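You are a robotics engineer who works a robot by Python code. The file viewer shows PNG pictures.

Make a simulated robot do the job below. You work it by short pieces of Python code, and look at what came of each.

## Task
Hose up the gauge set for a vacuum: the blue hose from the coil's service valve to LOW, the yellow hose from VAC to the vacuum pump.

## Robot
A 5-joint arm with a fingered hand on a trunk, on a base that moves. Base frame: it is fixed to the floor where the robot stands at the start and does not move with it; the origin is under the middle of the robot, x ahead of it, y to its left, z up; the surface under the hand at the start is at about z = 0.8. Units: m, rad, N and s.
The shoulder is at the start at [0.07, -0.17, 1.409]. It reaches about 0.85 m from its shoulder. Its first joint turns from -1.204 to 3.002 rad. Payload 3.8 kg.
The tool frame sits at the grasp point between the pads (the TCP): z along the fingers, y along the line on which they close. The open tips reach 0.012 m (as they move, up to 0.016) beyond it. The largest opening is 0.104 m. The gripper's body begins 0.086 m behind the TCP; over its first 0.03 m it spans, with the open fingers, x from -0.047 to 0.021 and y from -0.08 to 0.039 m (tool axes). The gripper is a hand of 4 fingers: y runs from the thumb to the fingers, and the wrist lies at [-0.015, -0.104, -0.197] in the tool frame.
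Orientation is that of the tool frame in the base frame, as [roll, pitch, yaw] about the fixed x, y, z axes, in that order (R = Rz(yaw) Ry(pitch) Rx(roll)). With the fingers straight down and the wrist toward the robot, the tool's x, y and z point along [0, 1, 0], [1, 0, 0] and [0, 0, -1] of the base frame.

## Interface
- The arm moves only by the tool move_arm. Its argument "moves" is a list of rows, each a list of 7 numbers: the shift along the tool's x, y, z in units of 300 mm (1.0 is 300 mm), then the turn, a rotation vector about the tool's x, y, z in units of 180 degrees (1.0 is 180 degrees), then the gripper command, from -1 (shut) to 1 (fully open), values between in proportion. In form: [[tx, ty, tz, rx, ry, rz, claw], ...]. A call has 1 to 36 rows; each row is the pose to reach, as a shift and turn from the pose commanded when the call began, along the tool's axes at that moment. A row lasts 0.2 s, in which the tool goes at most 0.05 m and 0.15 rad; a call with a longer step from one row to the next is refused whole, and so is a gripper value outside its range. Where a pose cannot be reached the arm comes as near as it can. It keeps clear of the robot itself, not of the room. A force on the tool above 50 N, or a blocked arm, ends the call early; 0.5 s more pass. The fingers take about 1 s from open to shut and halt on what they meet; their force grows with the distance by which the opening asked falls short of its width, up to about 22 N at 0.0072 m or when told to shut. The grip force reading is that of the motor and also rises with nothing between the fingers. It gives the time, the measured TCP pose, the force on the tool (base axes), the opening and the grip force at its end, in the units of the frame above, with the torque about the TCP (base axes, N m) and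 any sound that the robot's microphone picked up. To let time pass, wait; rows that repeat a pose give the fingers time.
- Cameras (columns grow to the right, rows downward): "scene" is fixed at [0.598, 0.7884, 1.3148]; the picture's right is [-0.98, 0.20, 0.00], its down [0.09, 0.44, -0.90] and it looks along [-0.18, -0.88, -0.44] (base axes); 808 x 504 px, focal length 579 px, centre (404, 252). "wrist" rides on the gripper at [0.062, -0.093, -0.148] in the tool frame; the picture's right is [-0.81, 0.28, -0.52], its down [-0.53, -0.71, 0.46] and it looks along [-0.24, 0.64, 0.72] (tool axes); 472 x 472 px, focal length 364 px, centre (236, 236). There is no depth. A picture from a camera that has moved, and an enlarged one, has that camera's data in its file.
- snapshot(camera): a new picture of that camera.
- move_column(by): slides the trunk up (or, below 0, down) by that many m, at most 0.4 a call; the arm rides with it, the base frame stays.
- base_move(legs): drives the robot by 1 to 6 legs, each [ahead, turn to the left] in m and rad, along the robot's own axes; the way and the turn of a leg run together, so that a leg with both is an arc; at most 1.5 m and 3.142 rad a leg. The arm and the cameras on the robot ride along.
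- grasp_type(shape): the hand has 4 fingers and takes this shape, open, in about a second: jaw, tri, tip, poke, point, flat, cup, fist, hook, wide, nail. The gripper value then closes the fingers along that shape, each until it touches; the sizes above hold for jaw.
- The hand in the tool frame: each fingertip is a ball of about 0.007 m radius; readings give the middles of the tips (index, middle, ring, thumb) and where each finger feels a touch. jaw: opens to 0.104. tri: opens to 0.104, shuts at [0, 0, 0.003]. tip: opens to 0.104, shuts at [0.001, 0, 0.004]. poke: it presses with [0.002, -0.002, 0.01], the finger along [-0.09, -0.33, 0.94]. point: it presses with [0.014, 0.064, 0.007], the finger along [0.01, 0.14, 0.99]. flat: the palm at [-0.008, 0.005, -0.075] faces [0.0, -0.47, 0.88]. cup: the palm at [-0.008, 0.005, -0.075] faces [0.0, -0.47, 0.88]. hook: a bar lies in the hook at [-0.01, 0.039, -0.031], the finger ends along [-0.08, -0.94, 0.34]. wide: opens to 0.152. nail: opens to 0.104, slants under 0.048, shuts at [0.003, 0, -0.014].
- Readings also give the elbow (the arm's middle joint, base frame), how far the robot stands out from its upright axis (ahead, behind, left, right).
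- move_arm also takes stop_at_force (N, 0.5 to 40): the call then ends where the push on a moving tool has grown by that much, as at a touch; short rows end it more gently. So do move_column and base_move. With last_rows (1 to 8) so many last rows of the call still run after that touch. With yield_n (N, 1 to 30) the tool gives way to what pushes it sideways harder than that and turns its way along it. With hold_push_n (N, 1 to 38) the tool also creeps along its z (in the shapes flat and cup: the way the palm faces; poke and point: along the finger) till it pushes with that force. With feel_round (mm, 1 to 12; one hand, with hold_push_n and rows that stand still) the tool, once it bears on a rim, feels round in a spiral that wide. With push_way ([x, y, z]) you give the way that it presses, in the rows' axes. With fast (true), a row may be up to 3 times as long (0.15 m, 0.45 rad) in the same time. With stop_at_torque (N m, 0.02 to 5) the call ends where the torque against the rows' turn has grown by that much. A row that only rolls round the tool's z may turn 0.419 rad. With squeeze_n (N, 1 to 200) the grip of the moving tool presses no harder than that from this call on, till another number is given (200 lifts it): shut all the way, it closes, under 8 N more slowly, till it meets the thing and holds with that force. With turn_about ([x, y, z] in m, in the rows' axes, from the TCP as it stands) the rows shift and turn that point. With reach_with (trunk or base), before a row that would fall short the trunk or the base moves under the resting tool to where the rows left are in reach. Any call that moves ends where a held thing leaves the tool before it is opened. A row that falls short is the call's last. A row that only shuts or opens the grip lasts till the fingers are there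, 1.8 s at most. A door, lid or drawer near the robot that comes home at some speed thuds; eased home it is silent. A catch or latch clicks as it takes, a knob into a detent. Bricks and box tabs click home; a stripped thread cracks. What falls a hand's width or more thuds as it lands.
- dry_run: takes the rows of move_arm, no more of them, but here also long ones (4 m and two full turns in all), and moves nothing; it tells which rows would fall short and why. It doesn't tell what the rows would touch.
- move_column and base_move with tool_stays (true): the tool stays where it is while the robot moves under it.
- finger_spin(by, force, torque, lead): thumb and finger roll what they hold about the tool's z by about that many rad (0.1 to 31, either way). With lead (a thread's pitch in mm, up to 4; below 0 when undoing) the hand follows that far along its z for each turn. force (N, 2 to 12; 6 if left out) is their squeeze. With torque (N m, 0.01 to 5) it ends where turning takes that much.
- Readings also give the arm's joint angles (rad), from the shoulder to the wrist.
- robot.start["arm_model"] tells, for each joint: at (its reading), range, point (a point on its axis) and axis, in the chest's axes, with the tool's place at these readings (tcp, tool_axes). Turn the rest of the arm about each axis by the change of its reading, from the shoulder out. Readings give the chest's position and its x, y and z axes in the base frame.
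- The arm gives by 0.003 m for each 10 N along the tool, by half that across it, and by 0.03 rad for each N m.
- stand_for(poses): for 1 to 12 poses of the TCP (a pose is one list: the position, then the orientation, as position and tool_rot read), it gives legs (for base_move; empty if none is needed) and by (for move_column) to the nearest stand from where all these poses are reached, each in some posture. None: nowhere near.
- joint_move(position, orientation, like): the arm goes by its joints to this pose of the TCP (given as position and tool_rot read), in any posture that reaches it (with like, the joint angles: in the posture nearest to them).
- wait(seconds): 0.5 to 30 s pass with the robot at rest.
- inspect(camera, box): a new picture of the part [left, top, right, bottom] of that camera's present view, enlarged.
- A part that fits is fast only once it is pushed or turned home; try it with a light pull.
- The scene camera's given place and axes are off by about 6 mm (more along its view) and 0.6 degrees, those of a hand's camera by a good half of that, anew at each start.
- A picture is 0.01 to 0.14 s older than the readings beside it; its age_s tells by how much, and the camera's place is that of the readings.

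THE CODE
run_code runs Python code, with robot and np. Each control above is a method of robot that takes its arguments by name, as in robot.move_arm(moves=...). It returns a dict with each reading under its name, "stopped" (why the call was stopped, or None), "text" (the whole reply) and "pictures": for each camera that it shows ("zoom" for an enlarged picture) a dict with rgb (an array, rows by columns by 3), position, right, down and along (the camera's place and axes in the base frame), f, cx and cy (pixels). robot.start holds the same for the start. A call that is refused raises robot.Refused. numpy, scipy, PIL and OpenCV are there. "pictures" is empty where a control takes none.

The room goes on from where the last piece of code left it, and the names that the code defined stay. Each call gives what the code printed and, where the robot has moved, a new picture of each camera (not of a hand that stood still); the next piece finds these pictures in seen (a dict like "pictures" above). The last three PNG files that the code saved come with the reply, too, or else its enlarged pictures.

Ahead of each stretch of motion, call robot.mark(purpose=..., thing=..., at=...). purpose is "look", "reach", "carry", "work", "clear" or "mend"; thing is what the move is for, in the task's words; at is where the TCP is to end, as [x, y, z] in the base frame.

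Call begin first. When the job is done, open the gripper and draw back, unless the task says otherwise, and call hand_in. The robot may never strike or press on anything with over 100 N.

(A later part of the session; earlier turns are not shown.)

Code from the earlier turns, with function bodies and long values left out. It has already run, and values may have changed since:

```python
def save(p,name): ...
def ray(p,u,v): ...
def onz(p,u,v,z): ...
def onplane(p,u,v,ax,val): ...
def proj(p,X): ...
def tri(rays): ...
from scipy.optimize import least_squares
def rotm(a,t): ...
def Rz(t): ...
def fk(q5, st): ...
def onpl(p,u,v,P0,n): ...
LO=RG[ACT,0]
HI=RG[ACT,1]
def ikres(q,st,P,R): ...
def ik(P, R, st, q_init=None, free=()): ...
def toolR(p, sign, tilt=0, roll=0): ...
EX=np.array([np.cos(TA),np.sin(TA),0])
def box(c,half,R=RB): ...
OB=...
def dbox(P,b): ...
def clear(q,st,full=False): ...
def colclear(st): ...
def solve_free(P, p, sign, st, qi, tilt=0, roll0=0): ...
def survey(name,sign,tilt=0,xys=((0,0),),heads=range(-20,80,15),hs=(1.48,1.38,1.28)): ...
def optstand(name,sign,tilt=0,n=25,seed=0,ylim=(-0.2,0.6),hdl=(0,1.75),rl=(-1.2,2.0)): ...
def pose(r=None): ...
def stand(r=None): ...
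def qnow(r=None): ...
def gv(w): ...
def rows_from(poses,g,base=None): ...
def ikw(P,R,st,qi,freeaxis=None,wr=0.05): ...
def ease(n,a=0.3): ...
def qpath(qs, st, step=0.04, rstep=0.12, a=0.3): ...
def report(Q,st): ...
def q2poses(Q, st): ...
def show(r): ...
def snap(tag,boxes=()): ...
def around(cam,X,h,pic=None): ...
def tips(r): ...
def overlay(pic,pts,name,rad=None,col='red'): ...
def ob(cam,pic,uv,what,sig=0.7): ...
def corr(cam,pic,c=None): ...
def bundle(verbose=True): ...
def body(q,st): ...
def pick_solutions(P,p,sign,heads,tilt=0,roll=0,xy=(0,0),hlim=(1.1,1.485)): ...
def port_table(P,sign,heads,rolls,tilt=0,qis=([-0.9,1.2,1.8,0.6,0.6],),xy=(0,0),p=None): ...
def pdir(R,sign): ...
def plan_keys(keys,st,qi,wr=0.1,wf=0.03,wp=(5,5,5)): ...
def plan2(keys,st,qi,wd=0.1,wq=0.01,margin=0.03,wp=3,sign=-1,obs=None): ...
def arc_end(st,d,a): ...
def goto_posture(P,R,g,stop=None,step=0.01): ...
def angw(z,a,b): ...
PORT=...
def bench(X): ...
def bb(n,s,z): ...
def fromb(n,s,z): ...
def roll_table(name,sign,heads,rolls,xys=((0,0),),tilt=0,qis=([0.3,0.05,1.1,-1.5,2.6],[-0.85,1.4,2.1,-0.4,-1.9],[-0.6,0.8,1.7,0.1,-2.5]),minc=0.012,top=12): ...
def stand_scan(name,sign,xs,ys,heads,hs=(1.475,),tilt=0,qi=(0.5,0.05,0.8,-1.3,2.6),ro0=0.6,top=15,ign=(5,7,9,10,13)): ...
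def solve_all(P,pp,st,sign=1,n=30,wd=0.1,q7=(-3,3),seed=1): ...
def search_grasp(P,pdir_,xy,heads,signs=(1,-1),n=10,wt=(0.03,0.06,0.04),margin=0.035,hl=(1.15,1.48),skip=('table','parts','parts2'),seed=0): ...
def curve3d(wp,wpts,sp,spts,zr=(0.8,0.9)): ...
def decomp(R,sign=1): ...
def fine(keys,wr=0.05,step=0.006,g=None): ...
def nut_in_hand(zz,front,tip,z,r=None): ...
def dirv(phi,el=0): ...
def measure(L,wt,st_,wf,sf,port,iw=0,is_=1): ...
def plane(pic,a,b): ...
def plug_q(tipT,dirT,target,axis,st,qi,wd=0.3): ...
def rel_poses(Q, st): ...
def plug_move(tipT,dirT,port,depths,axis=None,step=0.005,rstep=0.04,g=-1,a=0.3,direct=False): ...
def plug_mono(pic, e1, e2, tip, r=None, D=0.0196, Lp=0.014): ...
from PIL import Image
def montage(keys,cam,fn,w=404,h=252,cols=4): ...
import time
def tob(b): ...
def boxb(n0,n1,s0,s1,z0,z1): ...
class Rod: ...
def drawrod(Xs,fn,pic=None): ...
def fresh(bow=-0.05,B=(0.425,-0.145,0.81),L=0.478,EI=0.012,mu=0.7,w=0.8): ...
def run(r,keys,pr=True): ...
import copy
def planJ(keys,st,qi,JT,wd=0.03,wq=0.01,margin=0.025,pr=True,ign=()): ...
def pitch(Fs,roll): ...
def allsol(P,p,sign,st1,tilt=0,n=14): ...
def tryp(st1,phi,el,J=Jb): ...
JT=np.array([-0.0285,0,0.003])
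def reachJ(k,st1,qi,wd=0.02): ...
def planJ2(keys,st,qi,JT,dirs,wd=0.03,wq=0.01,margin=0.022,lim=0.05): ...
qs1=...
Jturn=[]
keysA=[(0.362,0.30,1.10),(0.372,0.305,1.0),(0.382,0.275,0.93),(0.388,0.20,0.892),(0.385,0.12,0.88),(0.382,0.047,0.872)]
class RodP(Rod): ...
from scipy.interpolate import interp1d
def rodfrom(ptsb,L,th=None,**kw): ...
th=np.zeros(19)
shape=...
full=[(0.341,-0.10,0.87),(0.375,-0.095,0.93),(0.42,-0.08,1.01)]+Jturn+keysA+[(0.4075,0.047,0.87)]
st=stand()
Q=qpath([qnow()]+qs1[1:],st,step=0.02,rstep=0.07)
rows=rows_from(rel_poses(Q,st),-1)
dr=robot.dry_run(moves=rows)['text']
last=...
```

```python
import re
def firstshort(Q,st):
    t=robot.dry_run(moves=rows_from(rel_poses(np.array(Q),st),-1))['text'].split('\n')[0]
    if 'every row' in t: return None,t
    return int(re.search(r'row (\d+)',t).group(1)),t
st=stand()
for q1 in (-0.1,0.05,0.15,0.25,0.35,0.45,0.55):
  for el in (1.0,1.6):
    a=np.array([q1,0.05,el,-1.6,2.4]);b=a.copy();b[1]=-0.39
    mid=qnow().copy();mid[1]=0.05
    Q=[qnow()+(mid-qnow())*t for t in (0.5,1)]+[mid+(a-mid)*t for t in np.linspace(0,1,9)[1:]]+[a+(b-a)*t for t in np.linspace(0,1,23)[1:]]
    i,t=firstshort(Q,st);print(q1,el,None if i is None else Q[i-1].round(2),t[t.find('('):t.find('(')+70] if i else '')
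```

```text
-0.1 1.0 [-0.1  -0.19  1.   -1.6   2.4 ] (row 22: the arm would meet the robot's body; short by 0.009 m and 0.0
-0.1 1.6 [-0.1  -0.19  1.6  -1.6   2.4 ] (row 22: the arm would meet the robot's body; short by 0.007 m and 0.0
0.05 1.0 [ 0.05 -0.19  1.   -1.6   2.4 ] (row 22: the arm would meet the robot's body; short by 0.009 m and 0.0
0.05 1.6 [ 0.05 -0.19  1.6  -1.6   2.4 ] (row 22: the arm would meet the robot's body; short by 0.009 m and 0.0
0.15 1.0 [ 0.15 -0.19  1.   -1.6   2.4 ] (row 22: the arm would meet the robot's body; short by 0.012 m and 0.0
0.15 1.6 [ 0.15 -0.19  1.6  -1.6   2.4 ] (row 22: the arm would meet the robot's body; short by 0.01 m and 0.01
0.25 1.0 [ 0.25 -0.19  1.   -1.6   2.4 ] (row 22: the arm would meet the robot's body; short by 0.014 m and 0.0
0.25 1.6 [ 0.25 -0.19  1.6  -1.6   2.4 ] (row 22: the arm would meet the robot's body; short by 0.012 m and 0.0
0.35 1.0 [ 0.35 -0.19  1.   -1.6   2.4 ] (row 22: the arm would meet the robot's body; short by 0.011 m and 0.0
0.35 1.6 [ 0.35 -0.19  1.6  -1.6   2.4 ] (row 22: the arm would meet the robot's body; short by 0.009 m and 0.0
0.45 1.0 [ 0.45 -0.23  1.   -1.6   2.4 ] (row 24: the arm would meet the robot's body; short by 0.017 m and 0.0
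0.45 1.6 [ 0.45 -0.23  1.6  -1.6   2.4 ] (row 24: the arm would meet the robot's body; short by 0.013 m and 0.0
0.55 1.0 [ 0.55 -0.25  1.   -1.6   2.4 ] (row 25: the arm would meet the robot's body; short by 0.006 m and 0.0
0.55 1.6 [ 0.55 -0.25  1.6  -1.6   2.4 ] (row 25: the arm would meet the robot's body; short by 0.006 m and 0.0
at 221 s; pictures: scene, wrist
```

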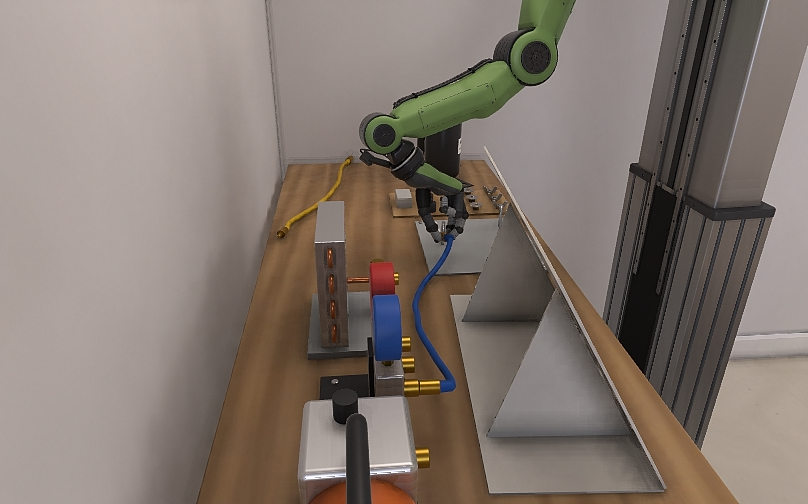

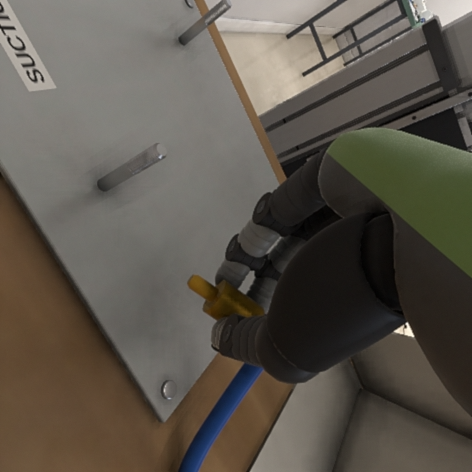

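```python
LO0=LO.copy();LO[1]=-0.19   # planners keep 0.03 off the bounds
st=stand();stA=st.copy()
for d_ in (0.02,0,-0.05,-0.10):
  for tn in (45,50,55,60):
    s_=np.array([*arc_end(stA,d_,np.radians(tn))[:3],stA[3]])
    q1,ro1,e1=solve_free(PORT['SV']-EX*0.033,EX,1,s_,np.array([0.3,0.2,1,-1.5,2.4]),0,0.4)
    a=reachJ((0.372,0.31,1.0),s_,np.array([0.3,-0.1,1.4,-1.5,2.4]),wd=0.04);b=reachJ((0.362,0.30,1.10),s_,a[0],wd=0.04)
    print(d_,tn,s_[:2].round(3),f'col {colclear(s_):.3f} SV roll {np.degrees(ro1):.0f} e {e1:.3f} c {clear(q1,s_):.3f} q {q1.round(2)} | A {a[1]:.3f} {b[1]:.3f} c {a[2]:.3f}',a[0].round(2),b[0].round(2))
```

```text
0.02 45 [ 0.02  -0.081] col 0.038 SV roll 28 e 0.000 c 0.017 q [-0.13  0.1   1.63 -1.61  2.45] | A 0.012 0.029 c 0.015 [ 0.72 -0.16  0.79 -1.84  2.08] [ 1.12 -0.16  0.21 -1.98  1.92]
0.02 50 [ 0.02  -0.081] col 0.026 SV roll 23 e 0.000 c 0.017 q [-0.14  0.14  1.62 -1.69  2.53] | A 0.000 0.001 c 0.030 [ 0.21 -0.14  1.63 -1.64  2.54] [ 0.28 -0.16  1.9  -1.98  2.42]
0.02 55 [ 0.019 -0.08 ] col 0.015 SV roll 16 e 0.000 c 0.014 q [-0.13  0.18  1.59 -1.78  2.61] | A 0.000 0.000 c 0.026 [ 0.24 -0.06  1.63 -1.76  2.62] [ 0.22 -0.09  1.99 -1.98  2.63]
0.02 60 [ 0.019 -0.079] col 0.004 SV roll 8 e 0.000 c 0.014 q [-0.11  0.22  1.53 -1.87  2.67] | A 0.000 0.000 c 0.024 [ 0.29  0.01  1.59 -1.89  2.7 ] [ 0.17  0.    2.07 -1.98  2.72]
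0 45 [ 0.002 -0.088] col 0.055 SV roll 28 e 0.000 c 0.016 q [-0.07  0.11  1.56 -1.62  2.44] | A 0.005 0.019 c 0.027 [ 0.7  -0.16  0.85 -1.81  2.22] [ 1.1  -0.16  0.3  -1.98  1.96]
0 50 [ 0.002 -0.088] col 0.043 SV roll 22 e 0.000 c 0.015 q [-0.07  0.15  1.56 -1.7   2.52] | A 0.000 0.000 c 0.029 [ 0.28 -0.12  1.54 -1.65  2.55] [ 0.31 -0.15  1.86 -1.95  2.56]
0 55 [ 0.002 -0.088] col 0.031 SV roll 15 e 0.000 c 0.013 q [-0.07  0.19  1.52 -1.78  2.59] | A 0.000 0.000 c 0.025 [ 0.31 -0.05  1.53 -1.76  2.62] [ 0.28 -0.06  1.92 -1.98  2.63]
0 60 [ 0.002 -0.088] col 0.020 SV roll 8 e 0.000 c 0.013 q [-0.05  0.23  1.46 -1.87  2.66] | A 0.000 0.000 c 0.023 [ 0.35  0.03  1.49 -1.89  2.69] [ 0.23  0.02  2.   -1.98  2.72]
-0.05 45 [-0.043 -0.106] col 0.099 SV roll 26 e 0.000 c 0.016 q [ 0.08  0.13  1.39 -1.62  2.42] | A 0.000 0.001 c 0.029 [ 0.44 -0.15  1.28 -1.55  2.49] [ 0.59 -0.16  1.42 -1.98  2.36]
-0.05 50 [-0.042 -0.108] col 0.085 SV roll 20 e 0.000 c 0.013 q [ 0.08  0.18  1.38 -1.69  2.49] | A 0.000 0.000 c 0.026 [ 0.46 -0.08  1.29 -1.64  2.56] [ 0.48 -0.1   1.61 -1.97  2.56]
-0.05 55 [-0.041 -0.11 ] col 0.072 SV roll 14 e 0.000 c 0.013 q [ 0.08  0.22  1.34 -1.77  2.56] | A 0.000 0.000 c 0.024 [ 0.48 -0.01  1.28 -1.74  2.62] [ 0.43 -0.02  1.71 -1.98  2.62]
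-0.05 60 [-0.04  -0.112] col 0.059 SV roll 7 e 0.000 c 0.012 q [ 0.09  0.26  1.28 -1.84  2.61] | A 0.053 0.000 c -0.008 [ 0.46 -0.02  1.45 -1.98  2.97] [ 0.37  0.07  1.8  -1.98  2.7 ]
-0.1 45 [-0.089 -0.124] col 0.142 SV roll 25 e 0.000 c 0.018 q [ 0.24  0.15  1.18 -1.58  2.39] | A 0.000 0.000 c 0.027 [ 0.64 -0.11  0.97 -1.48  2.5 ] [ 0.63 -0.13  1.34 -1.84  2.51]
-0.1 50 [-0.086 -0.128] col 0.127 SV roll 20 e 0.000 c 0.016 q [ 0.23  0.19  1.17 -1.64  2.46] | A 0.000 0.000 c 0.025 [ 0.65 -0.04  0.98 -1.56  2.55] [ 0.66 -0.05  1.33 -1.92  2.56]
-0.1 55 [-0.084 -0.131] col 0.112 SV roll 14 e 0.000 c 0.016 q [ 0.23  0.24  1.13 -1.71  2.52] | A 0.048 0.000 c -0.010 [ 0.78 -0.04  0.85 -1.87  2.97] [ 0.64  0.02  1.37 -1.98  2.6 ]
-0.1 60 [-0.081 -0.135] col 0.098 SV roll 7 e 0.000 c 0.016 q [ 0.24  0.28  1.07 -1.77  2.57] | A 0.000 0.000 c 0.026 [ 0.81  0.09  0.7  -1.71  2.63] [ 1.13  0.1   0.35 -1.98  2.63]
at 221 s; pictures: none, as the robot has not moved
```

```python
st=stand();lim=[]
for q1 in (0.4,0.5,0.6,0.7,0.8,0.9,1.0,1.15):
    a=np.array([q1,0.0,0.8,-1.6,2.4]);b=a.copy();b[1]=-0.39
    mid=qnow().copy();mid[1]=0.0
    Q=[qnow()+(mid-qnow())*t for t in (0.5,1)]+[mid+(a-mid)*t for t in np.linspace(0,1,9)[1:]]+[a+(b-a)*t for t in np.linspace(0,1,27)[1:]]
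    i,t=firstshort(Q,st);lim.append((q1,-0.39 if i is None else round(float(Q[i-2][1]),3)))
print(lim)
```

```text
[(0.4, -0.195), (0.5, -0.225), (0.6, -0.255), (0.7, -0.285), (0.8, -0.3), (0.9, -0.33), (1.0, -0.36), (1.15, -0.39)]
at 221 s; pictures: scene, wrist
```

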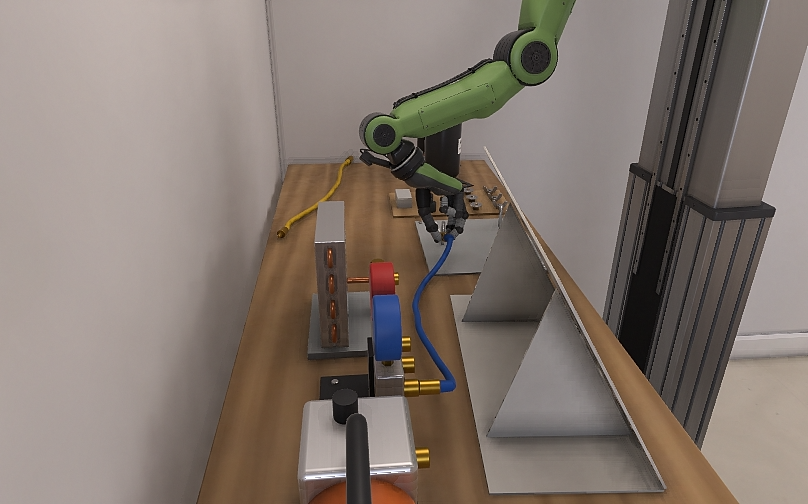

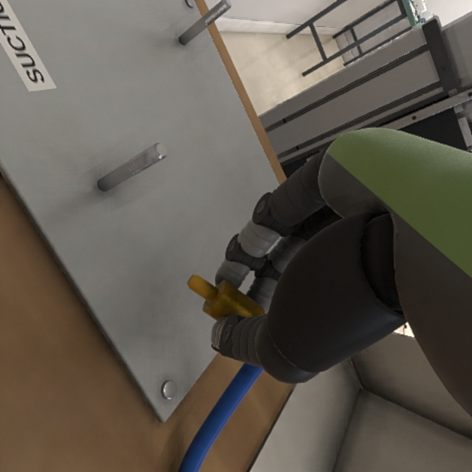

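```python
LO[1]=LO0[1]
def q2min(q1): return np.minimum(-0.17,-0.195-0.27*(q1-0.4))
def planJ2(keys,st,qi,JT,dirs,wd=0.03,wq=0.01,margin=0.022,lim=0.04,pr=True,obs=('panel','gauge','coil','pump','handle','gus1','gus2')):
    qs=[np.array(qi)]
    for k,dv in zip(keys,dirs):
        P=fromb(*k[:3])
        def f(q):
            p,r,_=fk(q,st);B,rr=body(q,st)
            d=np.concatenate([dbox(B,b)-rr for kk,b in OB.items() if kk in obs])
            return np.r_[3*(p+r@JT-P),wd*(r[:,0]-dv),wq*(q-qs[-1]),6*np.maximum(margin-d,0),5*max(q2min(q[0])+0.02-q[1],0),max(0.25-q[2],0)]
        q=least_squares(f,np.clip(qs[-1],LO+lim+0.001,HI-lim-0.001),bounds=(LO+lim,HI-lim)).x;qs.append(q)
        p,r,_=fk(q,st)
        if pr: print(k,q.round(2),'J',bench(p+r@JT).round(3),{a:float(b) for a,b in decomp(r).items()},clear(q,st,True))
    return qs
stA=stand();TURN=np.radians(42);stB=stA+np.array([0,0,TURN,0])
qs1=planJ2([(0.385,-0.105,0.93),(0.43,-0.10,0.99),(0.468,-0.095,1.045)],stA,qnow(),JT,[dirv(-65,-15),dirv(-55,-15),dirv(-45,-15)],wq=0.004)
qT=qs1[-1];Jturn=[]
for t in np.linspace(0,1,6):
    s_=stA+np.array([0,0,TURN*t,0]);p,r,_=fk(qT,s_);Jturn.append(tuple(float(v) for v in bench(p+r@JT).round(3)));print(Jturn[-1],clear(qT,s_,True),round(colclear(s_),3))
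keysA=[(0.365,0.29,1.06),(0.373,0.31,0.98),(0.382,0.28,0.92),(0.388,0.22,0.885),(0.385,0.12,0.878),(0.382,0.047,0.872)]
qs2=planJ2(keysA,stB,qT,JT,[EX]*6,wd=0.06,margin=0.018,wq=0.004)
```

```text
(0.385, -0.105, 0.93) [ 0.12 -0.15  1.5  -1.97  2.56] J [ 0.385 -0.105  0.93 ] {'phi': -56.8, 'tilt': -17.9, 'roll': 23.9} {}
(0.43, -0.1, 0.99) [ 0.17 -0.15  1.67 -1.97  2.21] J [ 0.43  -0.102  0.99 ] {'phi': -35.6, 'tilt': -10.9, 'roll': 38.7} {}
(0.468, -0.095, 1.045) [ 0.24 -0.15  1.77 -1.97  1.96] J [ 0.47  -0.101  1.044] {'phi': -21.3, 'tilt': -0.8, 'roll': 45.7} {}
(0.47, -0.101, 1.044) {} 0.144
(0.466, -0.033, 1.044) {} 0.128
(0.454, 0.033, 1.044) {'coil': (0.057, 9)} 0.111
(0.431, 0.096, 1.044) {} 0.094
(0.4, 0.155, 1.044) {} 0.077
(0.36, 0.21, 1.044) {'panel': (0.05, 13)} 0.061
(0.365, 0.29, 1.06) [ 0.54 -0.21  1.33 -1.97  2.09] J [0.369 0.291 1.058] {'phi': 18.5, 'tilt': -9.7, 'roll': 42.7} {'panel': (0.053, 13)}
(0.373, 0.31, 0.98) [ 0.53 -0.21  1.07 -1.7   2.46] J [0.373 0.31  0.98 ] {'phi': -3.3, 'tilt': -11.4, 'roll': 38.6} {'panel': (0.046, 8), 'gauge': (0.042, 9)}
(0.382, 0.28, 0.92) [ 0.37 -0.17  1.13 -1.46  2.42] J [0.382 0.28  0.92 ] {'phi': -4.1, 'tilt': -5.1, 'roll': 44.4} {'panel': (0.047, 2), 'gauge': (0.026, 7)}
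(0.388, 0.22, 0.885) [ 0.2  -0.11  1.26 -1.38  2.4 ] J [0.388 0.22  0.885] {'phi': -5.6, 'tilt': -0.9, 'roll': 44.7} {'panel': (0.018, 18), 'gauge': (0.034, 11)}
(0.385, 0.12, 0.878) [ 0.1  -0.01  1.4  -1.62  2.38] J [0.385 0.12  0.878] {'phi': -5.4, 'tilt': -4.6, 'roll': 32.6} {'panel': (0.018, 18), 'gus1': (0.056, 13), 'valve': (0.028, 9)}
(0.382, 0.047, 0.872) [-0.06  0.07  1.57 -1.63  2.38] J [0.382 0.047 0.872] {'phi': -5.7, 'tilt': -1.6, 'roll': 29.1} {'panel': (0.018, 19), 'valve': (0.045, 12)}
at 221 s; pictures: none, as the robot has not moved
```

```python
full=[(0.341,-0.10,0.87),(0.385,-0.105,0.93),(0.43,-0.102,0.99)]+Jturn+keysA+[(0.4075,0.047,0.87)]
r=rodfrom(shape,0.478,th,EI=0.016,mu=0.8);Xs,Fs=run(r,full,False);print([float(np.abs(F[:,2]).max().round(2)) for F in Fs],[float(min(bench(x)[0] for x in X).round(2)) for X in Xs[8:]])
st=stand();Q=qpath([qnow()]+qs1[1:],st,step=0.02,rstep=0.07);report(Q,st)
rows=rows_from(rel_poses(Q,st),-1);dr=robot.dry_run(moves=rows)['text'];print(dr[:160])
if 'every row' in dr:
    robot.mark(purpose='carry',thing='blue hose, second end',at=[0.485,-0.16,1.045])
    last=robot.move_arm(moves=rows);show(last)
L65=snap('65',[('wrist',[150,230,300,380])])
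```

```text
[0.13, 0.24, 0.26, 0.32, 0.26, 0.06, 0.11, 0.25, 0.39, 0.58, 0.83, 0.92, 0.97, 1.24, 1.15, 0.26] [0.4, 0.34, 0.33, 0.3, 0.27, 0.3, 0.3, 0.29, 0.32]
22 rows; end [ 0.4828 -0.1598  1.0454] [ 0.24 -0.15  1.77 -1.97  1.96] {'stud': (0.041, 9)}
every row is in reach
fingertips at the last pose, as now bent (base frame): [[0.49, -0.167, 1.033], [0.473, -0.159, 1.035], [0.445, -0.191, 1.094], [0.489, -0.
{'t': 226.1, 'stopped': None, 'position': [0.485, -0.1583, 1.0447], 'tool_rot': [-2.341, 0.013, -0.371], 'force': [0.0, 1.4, -1.7], 'moment': [-0.03, -0.01, -0.02], 'gripper_width': 0.0102, 'gripper_force': 22.4, 'joint angles': [0.241, -0.154, 0.0, 1.768, 0.0, -1.965, 1.957], 'chest position': [0.0023, -0.0881, 1.4839], 'robot x, y, heading': [0.0028, -0.0882, -0.022]}
fingertips: [[0.009, 0.0121, 0.0037], [-0.0082, 0.011, 0.0043], [-0.0248, -0.0039, -0.0663], [0.0002, -0.0138, 0.0033]]
touch: [[0.009, 0.0078, 0.0036], [-0.0079, 0.0077, 0.0041], -, [0.0006, -0.0089, 0.0035]]
joints allow a turn about the tool's z of: [0.0, 0.0]
at 226 s; pictures: scene, wrist, z1.png
```

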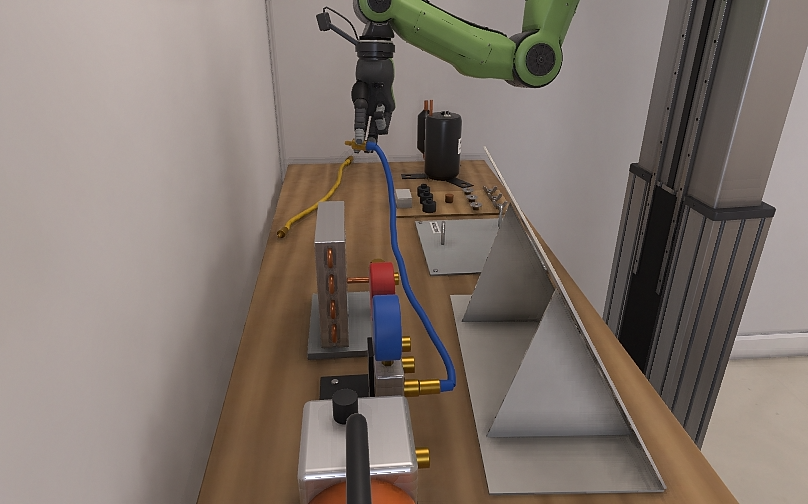

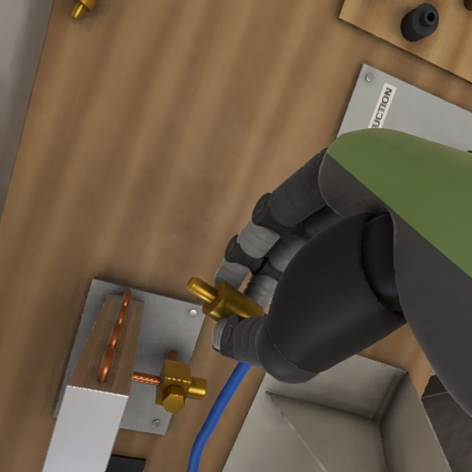

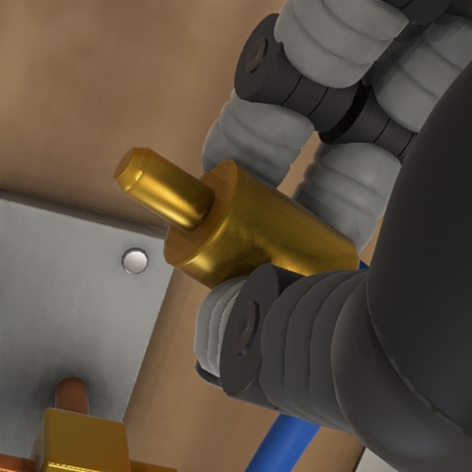

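```python
robot.mark(purpose='carry',thing='blue hose, second end',at=[0.40,0.19,1.045])
last=robot.base_move(legs=[[0,float(TURN)]],stop_at_force=6);show(last)
L66=snap('66',[('wrist',[150,230,300,380])])
```

```text
{'t': 231.2, 'stopped': 'stopped in leg 1: the held thing left the tool; the commanded pose is now the measured one', 'position': [0.4771, 0.0219, 1.046], 'tool_rot': [-2.339, 0.013, 0.001], 'force': [0.2, -0.8, 0.5], 'moment': [0.0, -0.02, 0.02], 'gripper_width': 0.0, 'gripper_force': 16.2, 'joint angles': [0.241, -0.154, 0.0, 1.77, 0.0, -1.967, 1.957], 'chest position': [0.0018, -0.0886, 1.484], 'robot x, y, heading': [0.0003, -0.086, 0.354]}
fingertips: [[0.0107, 0.0014, 0.0037], [-0.0077, -0.0014, 0.0045], [-0.0246, -0.0068, -0.0607], [0.0005, -0.0008, 0.0033]]
stopped in leg 1: the held thing left the tool; the commanded pose is now the measured one
at 233 s; pictures: scene, wrist, z1.png
```

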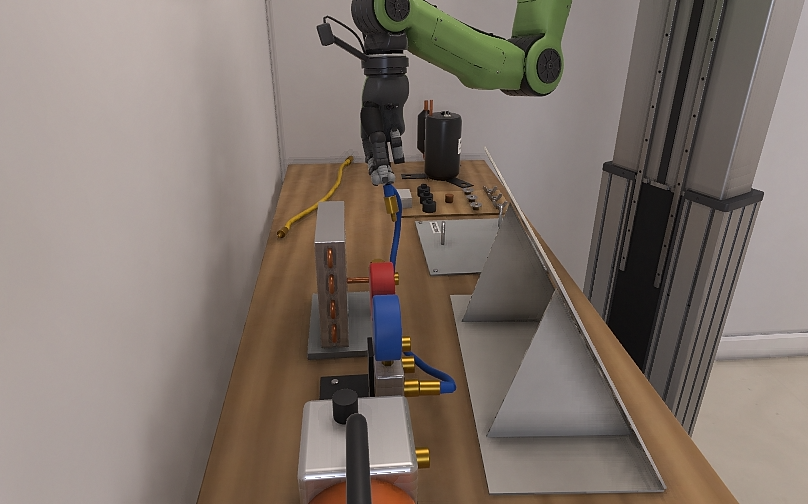

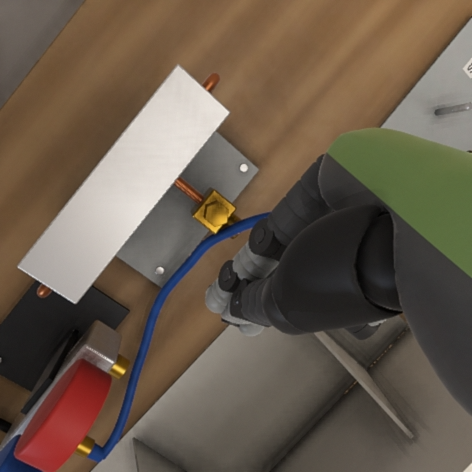

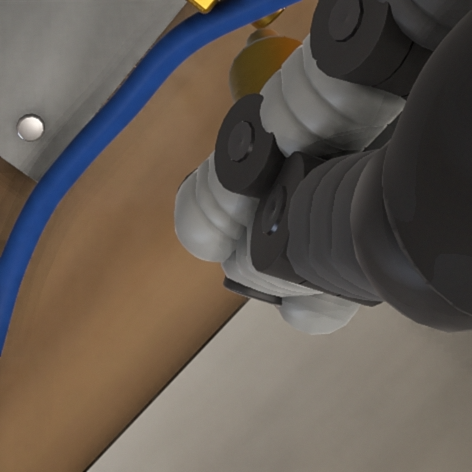

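```python
L67=snap('67',[('scene',[345,140,455,280]),('scene',[350,250,490,400]),('wrist',[130,160,330,330])])
print(last['text'])
```

```text
t: 231.2
position: [0.4771, 0.0219, 1.046]
tool_rot: [-2.339, 0.013, 0.001]
force: [0.2, -0.8, 0.5]
moment: [0.0, -0.02, 0.02]
gripper_width: 0.0
gripper_force: 16.2
shape: tri
fingertips: [[0.0107, 0.0014, 0.0037], [-0.0077, -0.0014, 0.0045], [-0.0246, -0.0068, -0.0607], [0.0005, -0.0008, 0.0033]]
joint angles: [0.241, -0.154, 0.0, 1.77, 0.0, -1.967, 1.957]
elbow: [0.2092, -0.1396, 1.1642]
trunk travel left (down, up): [-0.936, 0.004]
robot x, y, heading: [0.0003, -0.086, 0.354]
stands out: [0.548, 0.272, 0.309, 0.309]
chest position: [0.0018, -0.0886, 1.484]
chest axes: [[0.9384, 0.3457, 0.0], [-0.3457, 0.9384, 0.0002], [0.0, -0.0002, 1.0]]
stopped in leg 1: the held thing left the tool; the commanded pose is now the measured one
at 239 s; pictures: z1.png, z2.png, z3.png
```

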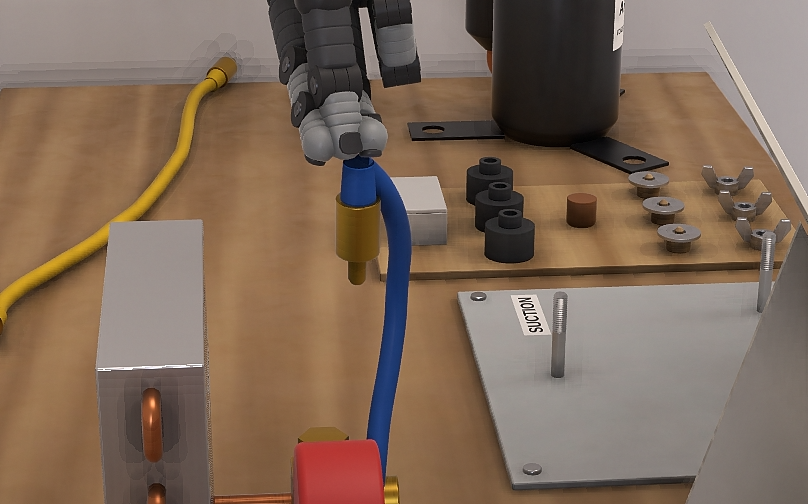

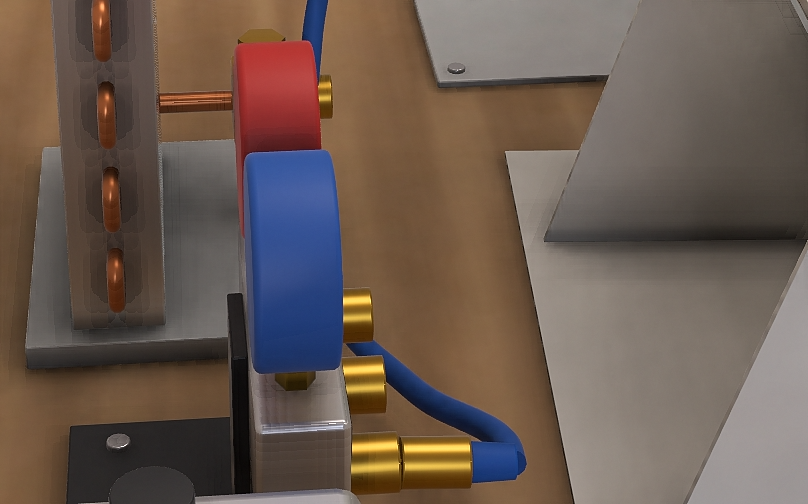

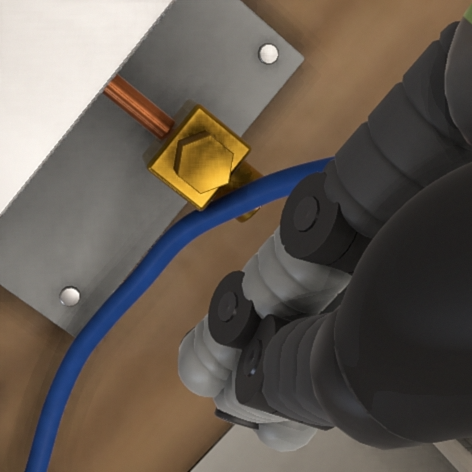

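```python
s=corr('s',L67['z'][0]);w=corr('w',L66['z'][0]);s6=corr('s',L66['s'])
X,e=tri([ray(w,268,72),ray(s6,391.5,205)]);print('nut L66',bench(X),e)
dist=0.0178/angw(s,(336,232),(379,232));o,dv=ray(s,357.5,232);print('by width',bench(o+dv*dist),dist)
p,R=pose();print('tcp',bench(p),[bench(p+R@np.array(t)).round(3) for t in last['fingertips']])
Image.fromarray(L66['s']['rgb']).crop((345,140,455,280)).resize((550,700),Image.BICUBIC).save('c.png')
L68=snap('68',[('scene',[360,160,430,230]),('wrist',[200,190,300,290])])
```

```text
nut L66 [0.4666 0.0545 0.996 ] [0.008776725175203611, 0.008776725175203469]
by width [0.4638 0.0404 0.9942] 0.8668855850689555
tcp [0.4724 0.07   1.046 ] [array([0.483, 0.073, 1.042]), array([0.464, 0.073, 1.044]), array([0.453, 0.029, 1.093]), array([0.473, 0.073, 1.044])]
at 243 s; pictures: c.png, z1.png, z2.png
```

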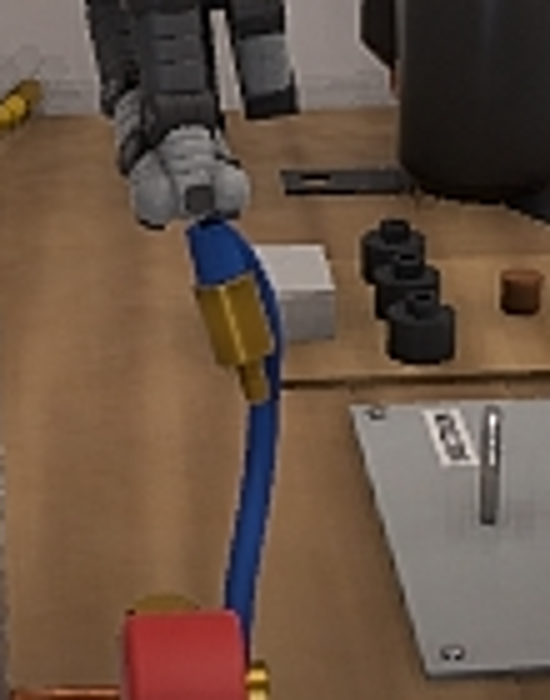

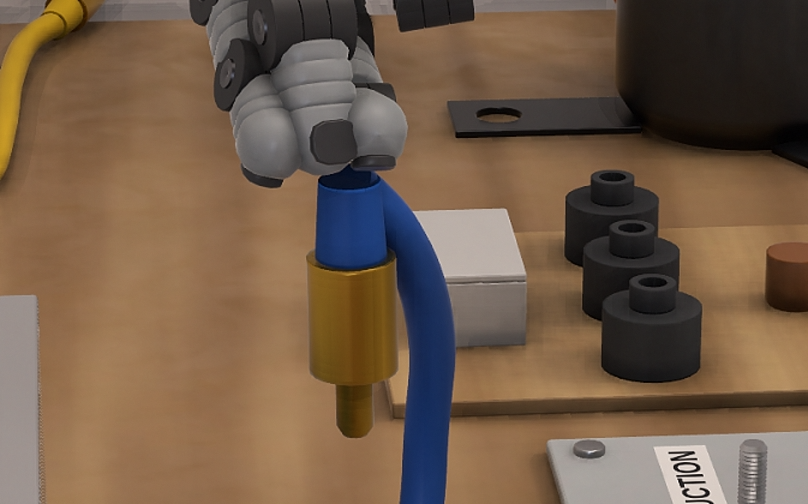

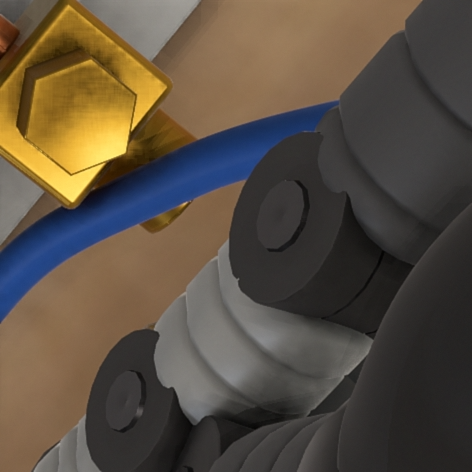

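```python
last=robot.wait(seconds=3);show(last);print(last['text'])
L69=snap('69',[('scene',[360,160,430,230])])
```

```text
{'t': 248.0, 'stopped': None, 'position': [0.4772, 0.0218, 1.0461], 'tool_rot': [-2.339, 0.013, 0.001], 'force': [-0.1, -0.2, 0.4], 'moment': [0.01, 0.0, 0.0], 'gripper_width': 0.0, 'gripper_force': 22.1, 'joint angles': [0.241, -0.154, 0.0, 1.77, 0.0, -1.967, 1.957], 'chest position': [0.0018, -0.0886, 1.484], 'robot x, y, heading': [0.0003, -0.086, 0.354]}
mean force: [-0.03, -0.57, 0.66]
fingertips: [[0.0096, 0.0007, 0.0041], [-0.0095, -0.0015, 0.0043], [-0.0256, -0.0033, -0.0657], [0.0011, 0.0013, 0.0028]]
t: 248.0
position: [0.4772, 0.0218, 1.0461]
tool_rot: [-2.339, 0.013, 0.001]
force: [-0.1, -0.2, 0.4]
mean force: [-0.03, -0.57, 0.66]
moment: [0.01, 0.0, 0.0]
gripper_width: 0.0
gripper_force: 22.1
shape: tri
fingertips: [[0.0096, 0.0007, 0.0041], [-0.0095, -0.0015, 0.0043], [-0.0256, -0.0033, -0.0657], [0.0011, 0.0013, 0.0028]]
joint angles: [0.241, -0.154, 0.0, 1.77, 0.0, -1.967, 1.957]
elbow: [0.2092, -0.1396, 1.1642]
trunk travel left (down, up): [-0.936, 0.004]
robot x, y, heading: [0.0003, -0.086, 0.354]
stands out: [0.548, 0.272, 0.309, 0.309]
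chest position: [0.0018, -0.0886, 1.484]
chest axes: [[0.9384, 0.3456, 0.0], [-0.3456, 0.9384, 0.0002], [0.0, -0.0002, 1.0]]
at 250 s; pictures: scene, wrist, z1.png
```

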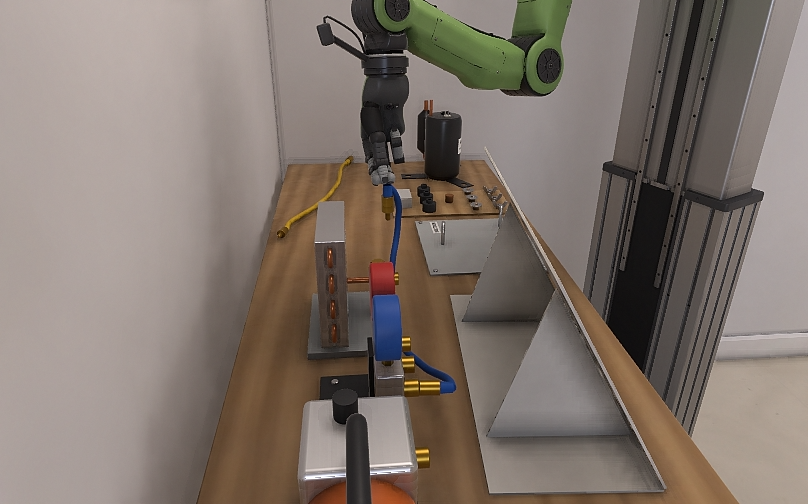

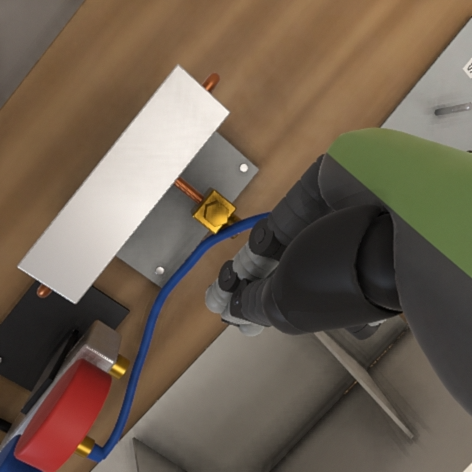

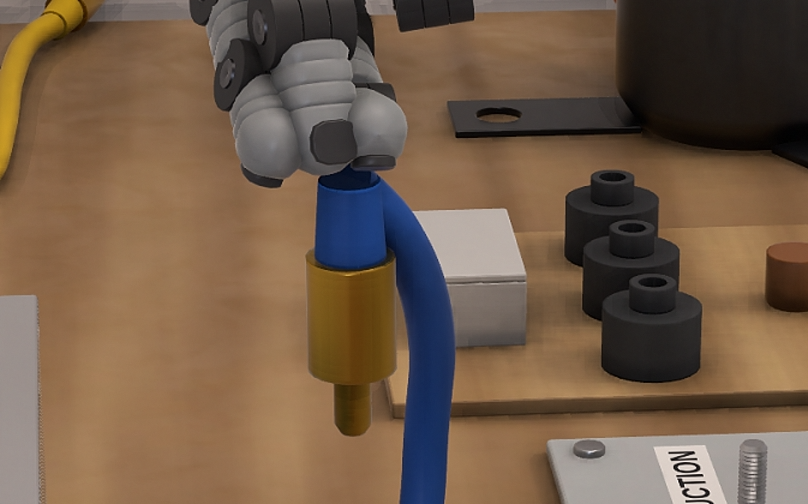

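```python
t0=time.time()
th2=np.zeros(19);th2[12:17]=[0.15,0.3,0.4,0.3,0.15]
pre=[(0.40,-0.08,0.95),(0.40,0.05,1.08),(0.36,0.22,1.08),(0.362,0.31,1.05),(0.372,0.32,0.96),(0.382,0.29,0.90),(0.39,0.24,0.865),(0.39,0.15,0.85),(0.39,0.06,0.84)]
for mu in (0.5,1.0):
    r0=rodfrom(shape,0.478,th2,EI=0.016,mu=mu);Xs,Fs=run(r0,pre,False);print(mu,'set',np.degrees((r0.c/r0.l).sum()).round(),[float(min(bench(x)[0] for x in X).round(2)) for X in Xs[3:]])
    for sB in (-0.01,-0.06):
        r=copy.deepcopy(r0);Xs,Fs=run(r,[(0.40,sB-0.004,0.815),(0.40,sB,0.812),(0.40,sB,0.84),(0.39,(sB+0.047)/2,0.865),(0.382,0.047,0.872),(0.4075,0.047,0.87)],False)
        print('  ',sB,[F[-1].round(1).tolist() for F in Fs],[float(np.abs(F[:,2]).max().round(1)) for F in Fs],round(time.time()-t0))
        if sB==-0.06 or mu==0.5: drawrod(Xs,{(0.5,-0.01):'a',(0.5,-0.06):'b',(1.0,-0.06):'c'}[mu,sB]+'.png')
```

```text
0.5 set 74.0 [0.33, 0.33, 0.32, 0.27, 0.26, 0.24, 0.23]
   -0.01 [[0.1, 0.0, 0.0], [0.9, -1.3, -0.2], [-0.5, 1.0, -0.2], [1.5, -1.5, 1.1], [1.1, -0.1, 0.4], [-1.0, 0.7, -0.7]] [0.3, 0.2, 0.2, 1.1, 1.1, 1.0] 11
   -0.06 [[0.1, -0.3, -0.0], [0.3, -1.2, 0.0], [0.0, -0.1, -0.0], [0.7, -1.1, 0.6], [1.2, -0.2, 0.5], [-1.0, 0.7, -0.7]] [0.3, 0.0, 0.0, 0.8, 1.1, 1.0] 16
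1.0 set 150.0 [0.33, 0.33, 0.32, 0.27, 0.31, 0.26, 0.29]
   -0.01 [[-0.1, 0.0, -0.2], [-0.1, -0.0, -0.2], [-0.5, -0.1, -0.4], [-0.7, -0.6, -0.2], [-0.8, -1.0, -0.1], [-2.1, -1.4, -0.1]] [4.0, 0.2, 0.4, 0.4, 0.2, 0.1] 25
   -0.06 [[-0.1, 0.0, -0.0], [-0.0, -0.0, -0.0], [-0.1, 0.0, -0.1], [-0.0, -0.2, -0.1], [0.1, -1.0, 0.1], [0.0, -0.8, -0.1]] [4.1, 0.0, 0.1, 0.1, 0.1, 0.1] 30
at 250 s; pictures: a.png, b.png, c.png
```

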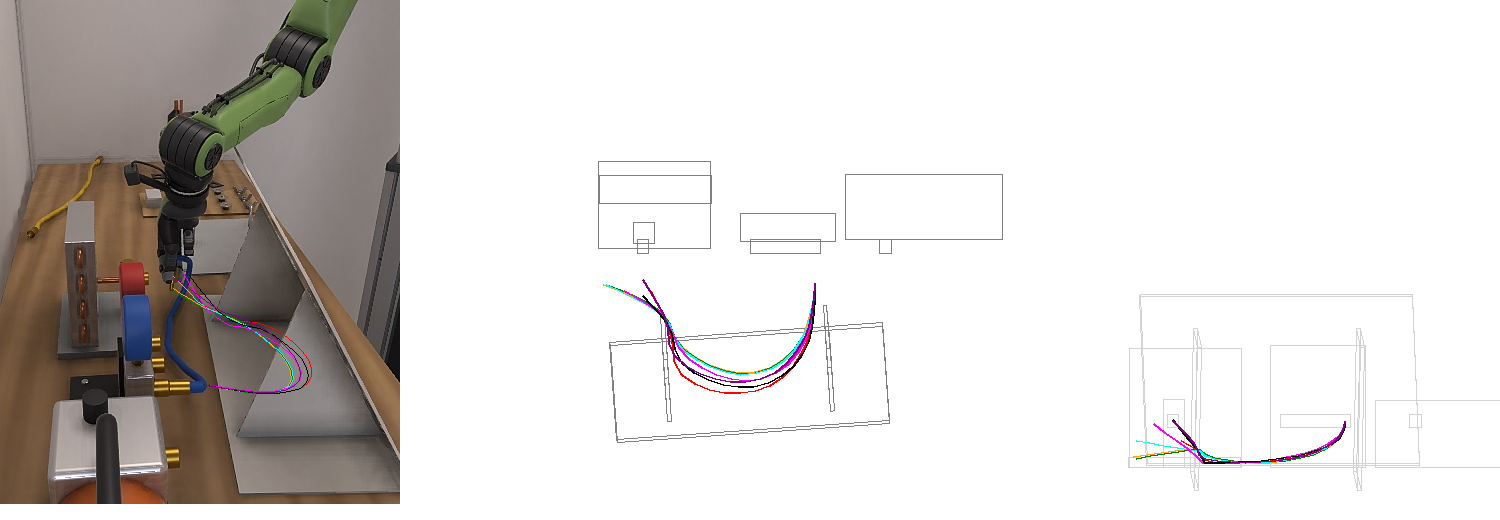

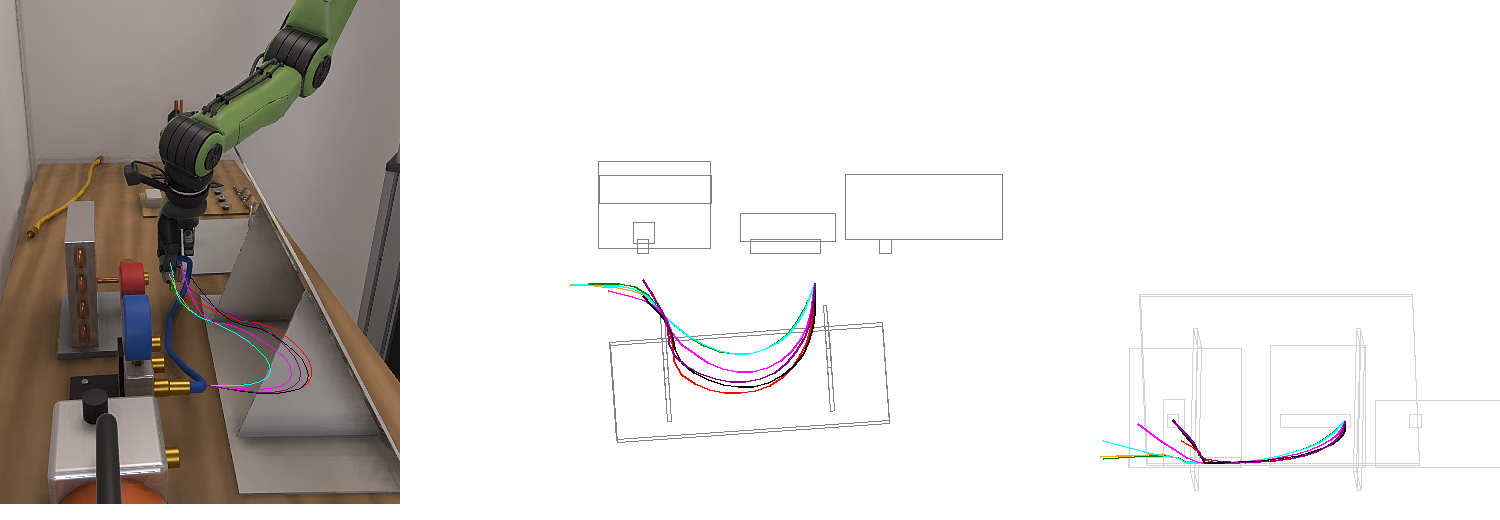

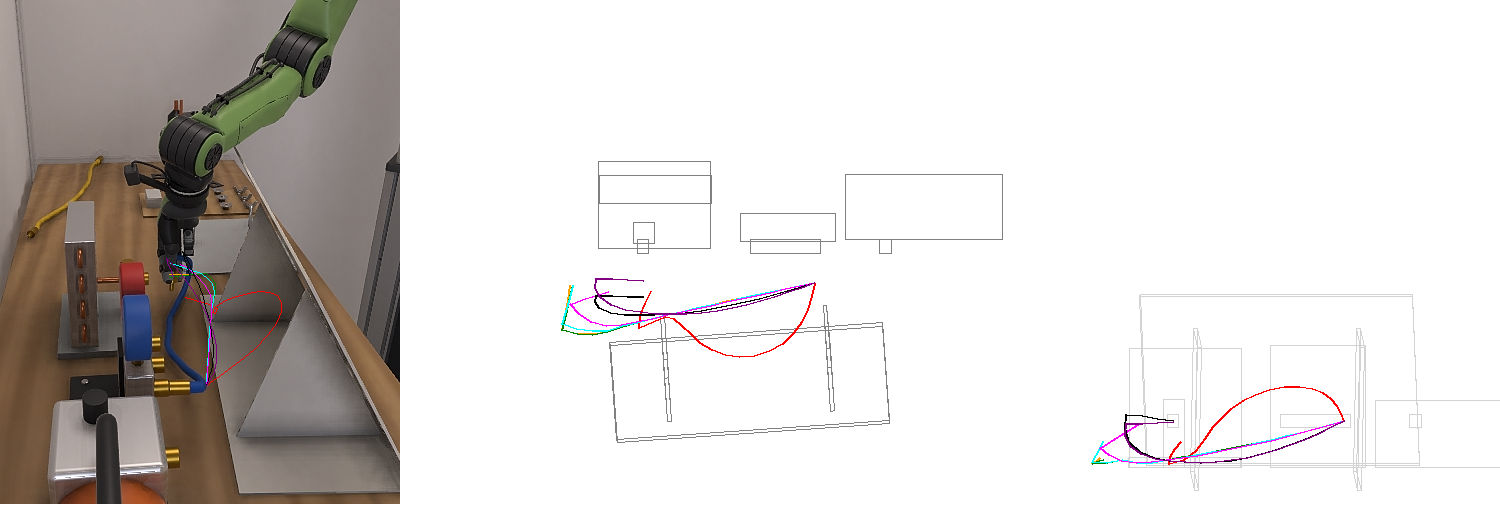

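```python
st=stand();p,R=pose()
qs=plan_keys([(p+fromb(0,-0.04,0.014),R,None),(p+fromb(0,-0.085,0.018),R,None)],st,qnow(),wr=0.05)
Q=qpath(qs,st,step=0.008,rstep=0.05);report(Q,st)
rows=rows_from(rel_poses(Q,st),-1);dr=robot.dry_run(moves=rows)['text'];print(dr[:160])
if 'every row' in dr:
    robot.mark(purpose='mend',thing='blue hose',at=[float(v) for v in p+fromb(0,-0.085,0.018)])
    last=robot.move_arm(moves=rows+[rows[-1]]*2);show(last)
L70=snap('70',[('scene',[330,120,470,300])])
```

```text
[ 0.14 -0.09  1.95 -1.95  1.94] [ 0.4732 -0.018   1.0601] x [ 0.99 -0.02  0.11] z [ 0.09  0.71 -0.7 ] {}
[ 0.07 -0.01  2.07 -1.95  1.95] [ 0.4686 -0.0627  1.0641] x [ 0.98 -0.03  0.17] z [ 0.15  0.66 -0.74] {}
14 rows; end [ 0.4686 -0.0627  1.0641] [ 0.07 -0.01  2.07 -1.95  1.95] {}
every row is in reach
fingertips at the last pose, as now bent (base frame): [[0.48, -0.061, 1.062], [0.461, -0.059, 1.06], [0.435, -0.102, 1.111], [0.471, -0.0
{'t': 256.0, 'stopped': None, 'position': [0.4701, -0.0612, 1.0629], 'tool_rot': [-2.414, -0.173, -0.031], 'force': [-0.9, -0.4, 0.0], 'moment': [-0.02, 0.02, -0.03], 'gripper_width': 0.0, 'gripper_force': 21.5, 'joint angles': [0.07, -0.012, 0.0, 2.065, 0.0, -1.946, 1.946], 'chest position': [0.0019, -0.0885, 1.4839], 'robot x, y, heading': [0.0003, -0.086, 0.354]}
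mean force: [0.22, -0.04, 0.23]
fingertips: [[0.0091, 0.0032, 0.0043], [-0.0103, -0.0005, 0.0008], [-0.0252, -0.0045, -0.0632], [0.0, 0.0047, 0.0008]]
joints allow a turn about the tool's z of: [0.0, 0.0]
at 257 s; pictures: scene, wrist, z1.png
```

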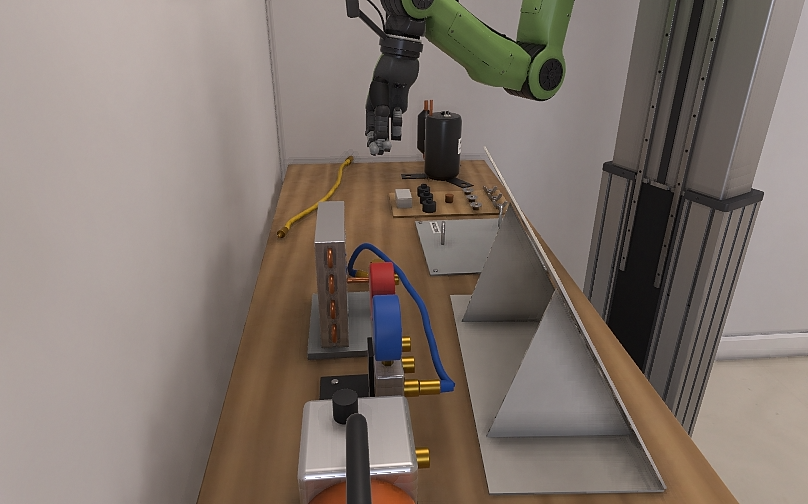

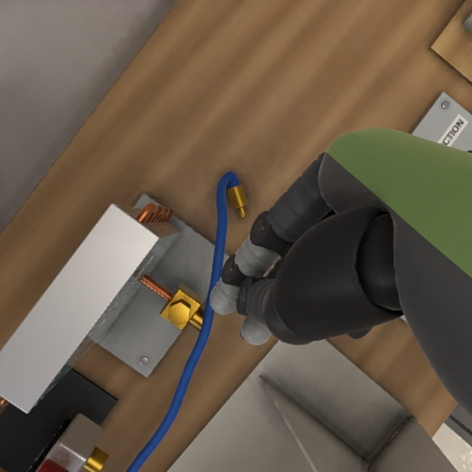

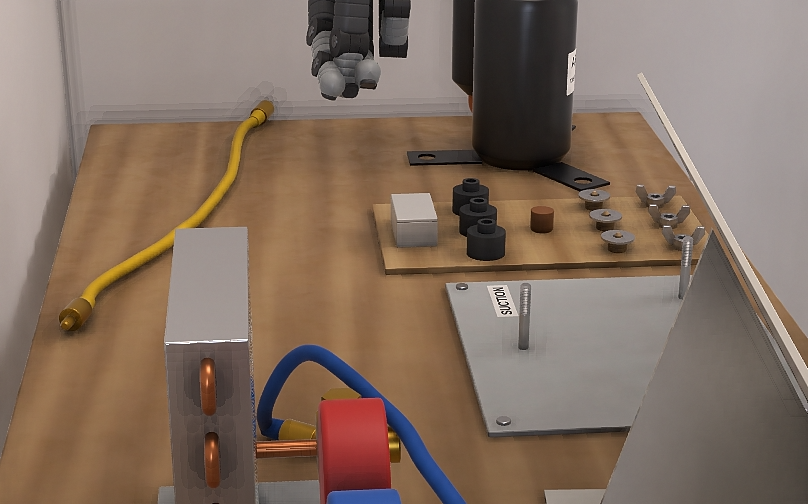

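```python
L71=snap('71',[('wrist',[190,150,280,240]),('scene',[335,230,415,300]),('wrist',[120,160,330,472])])
```

```text
at 257 s; pictures: z1.png, z2.png, z3.png
```

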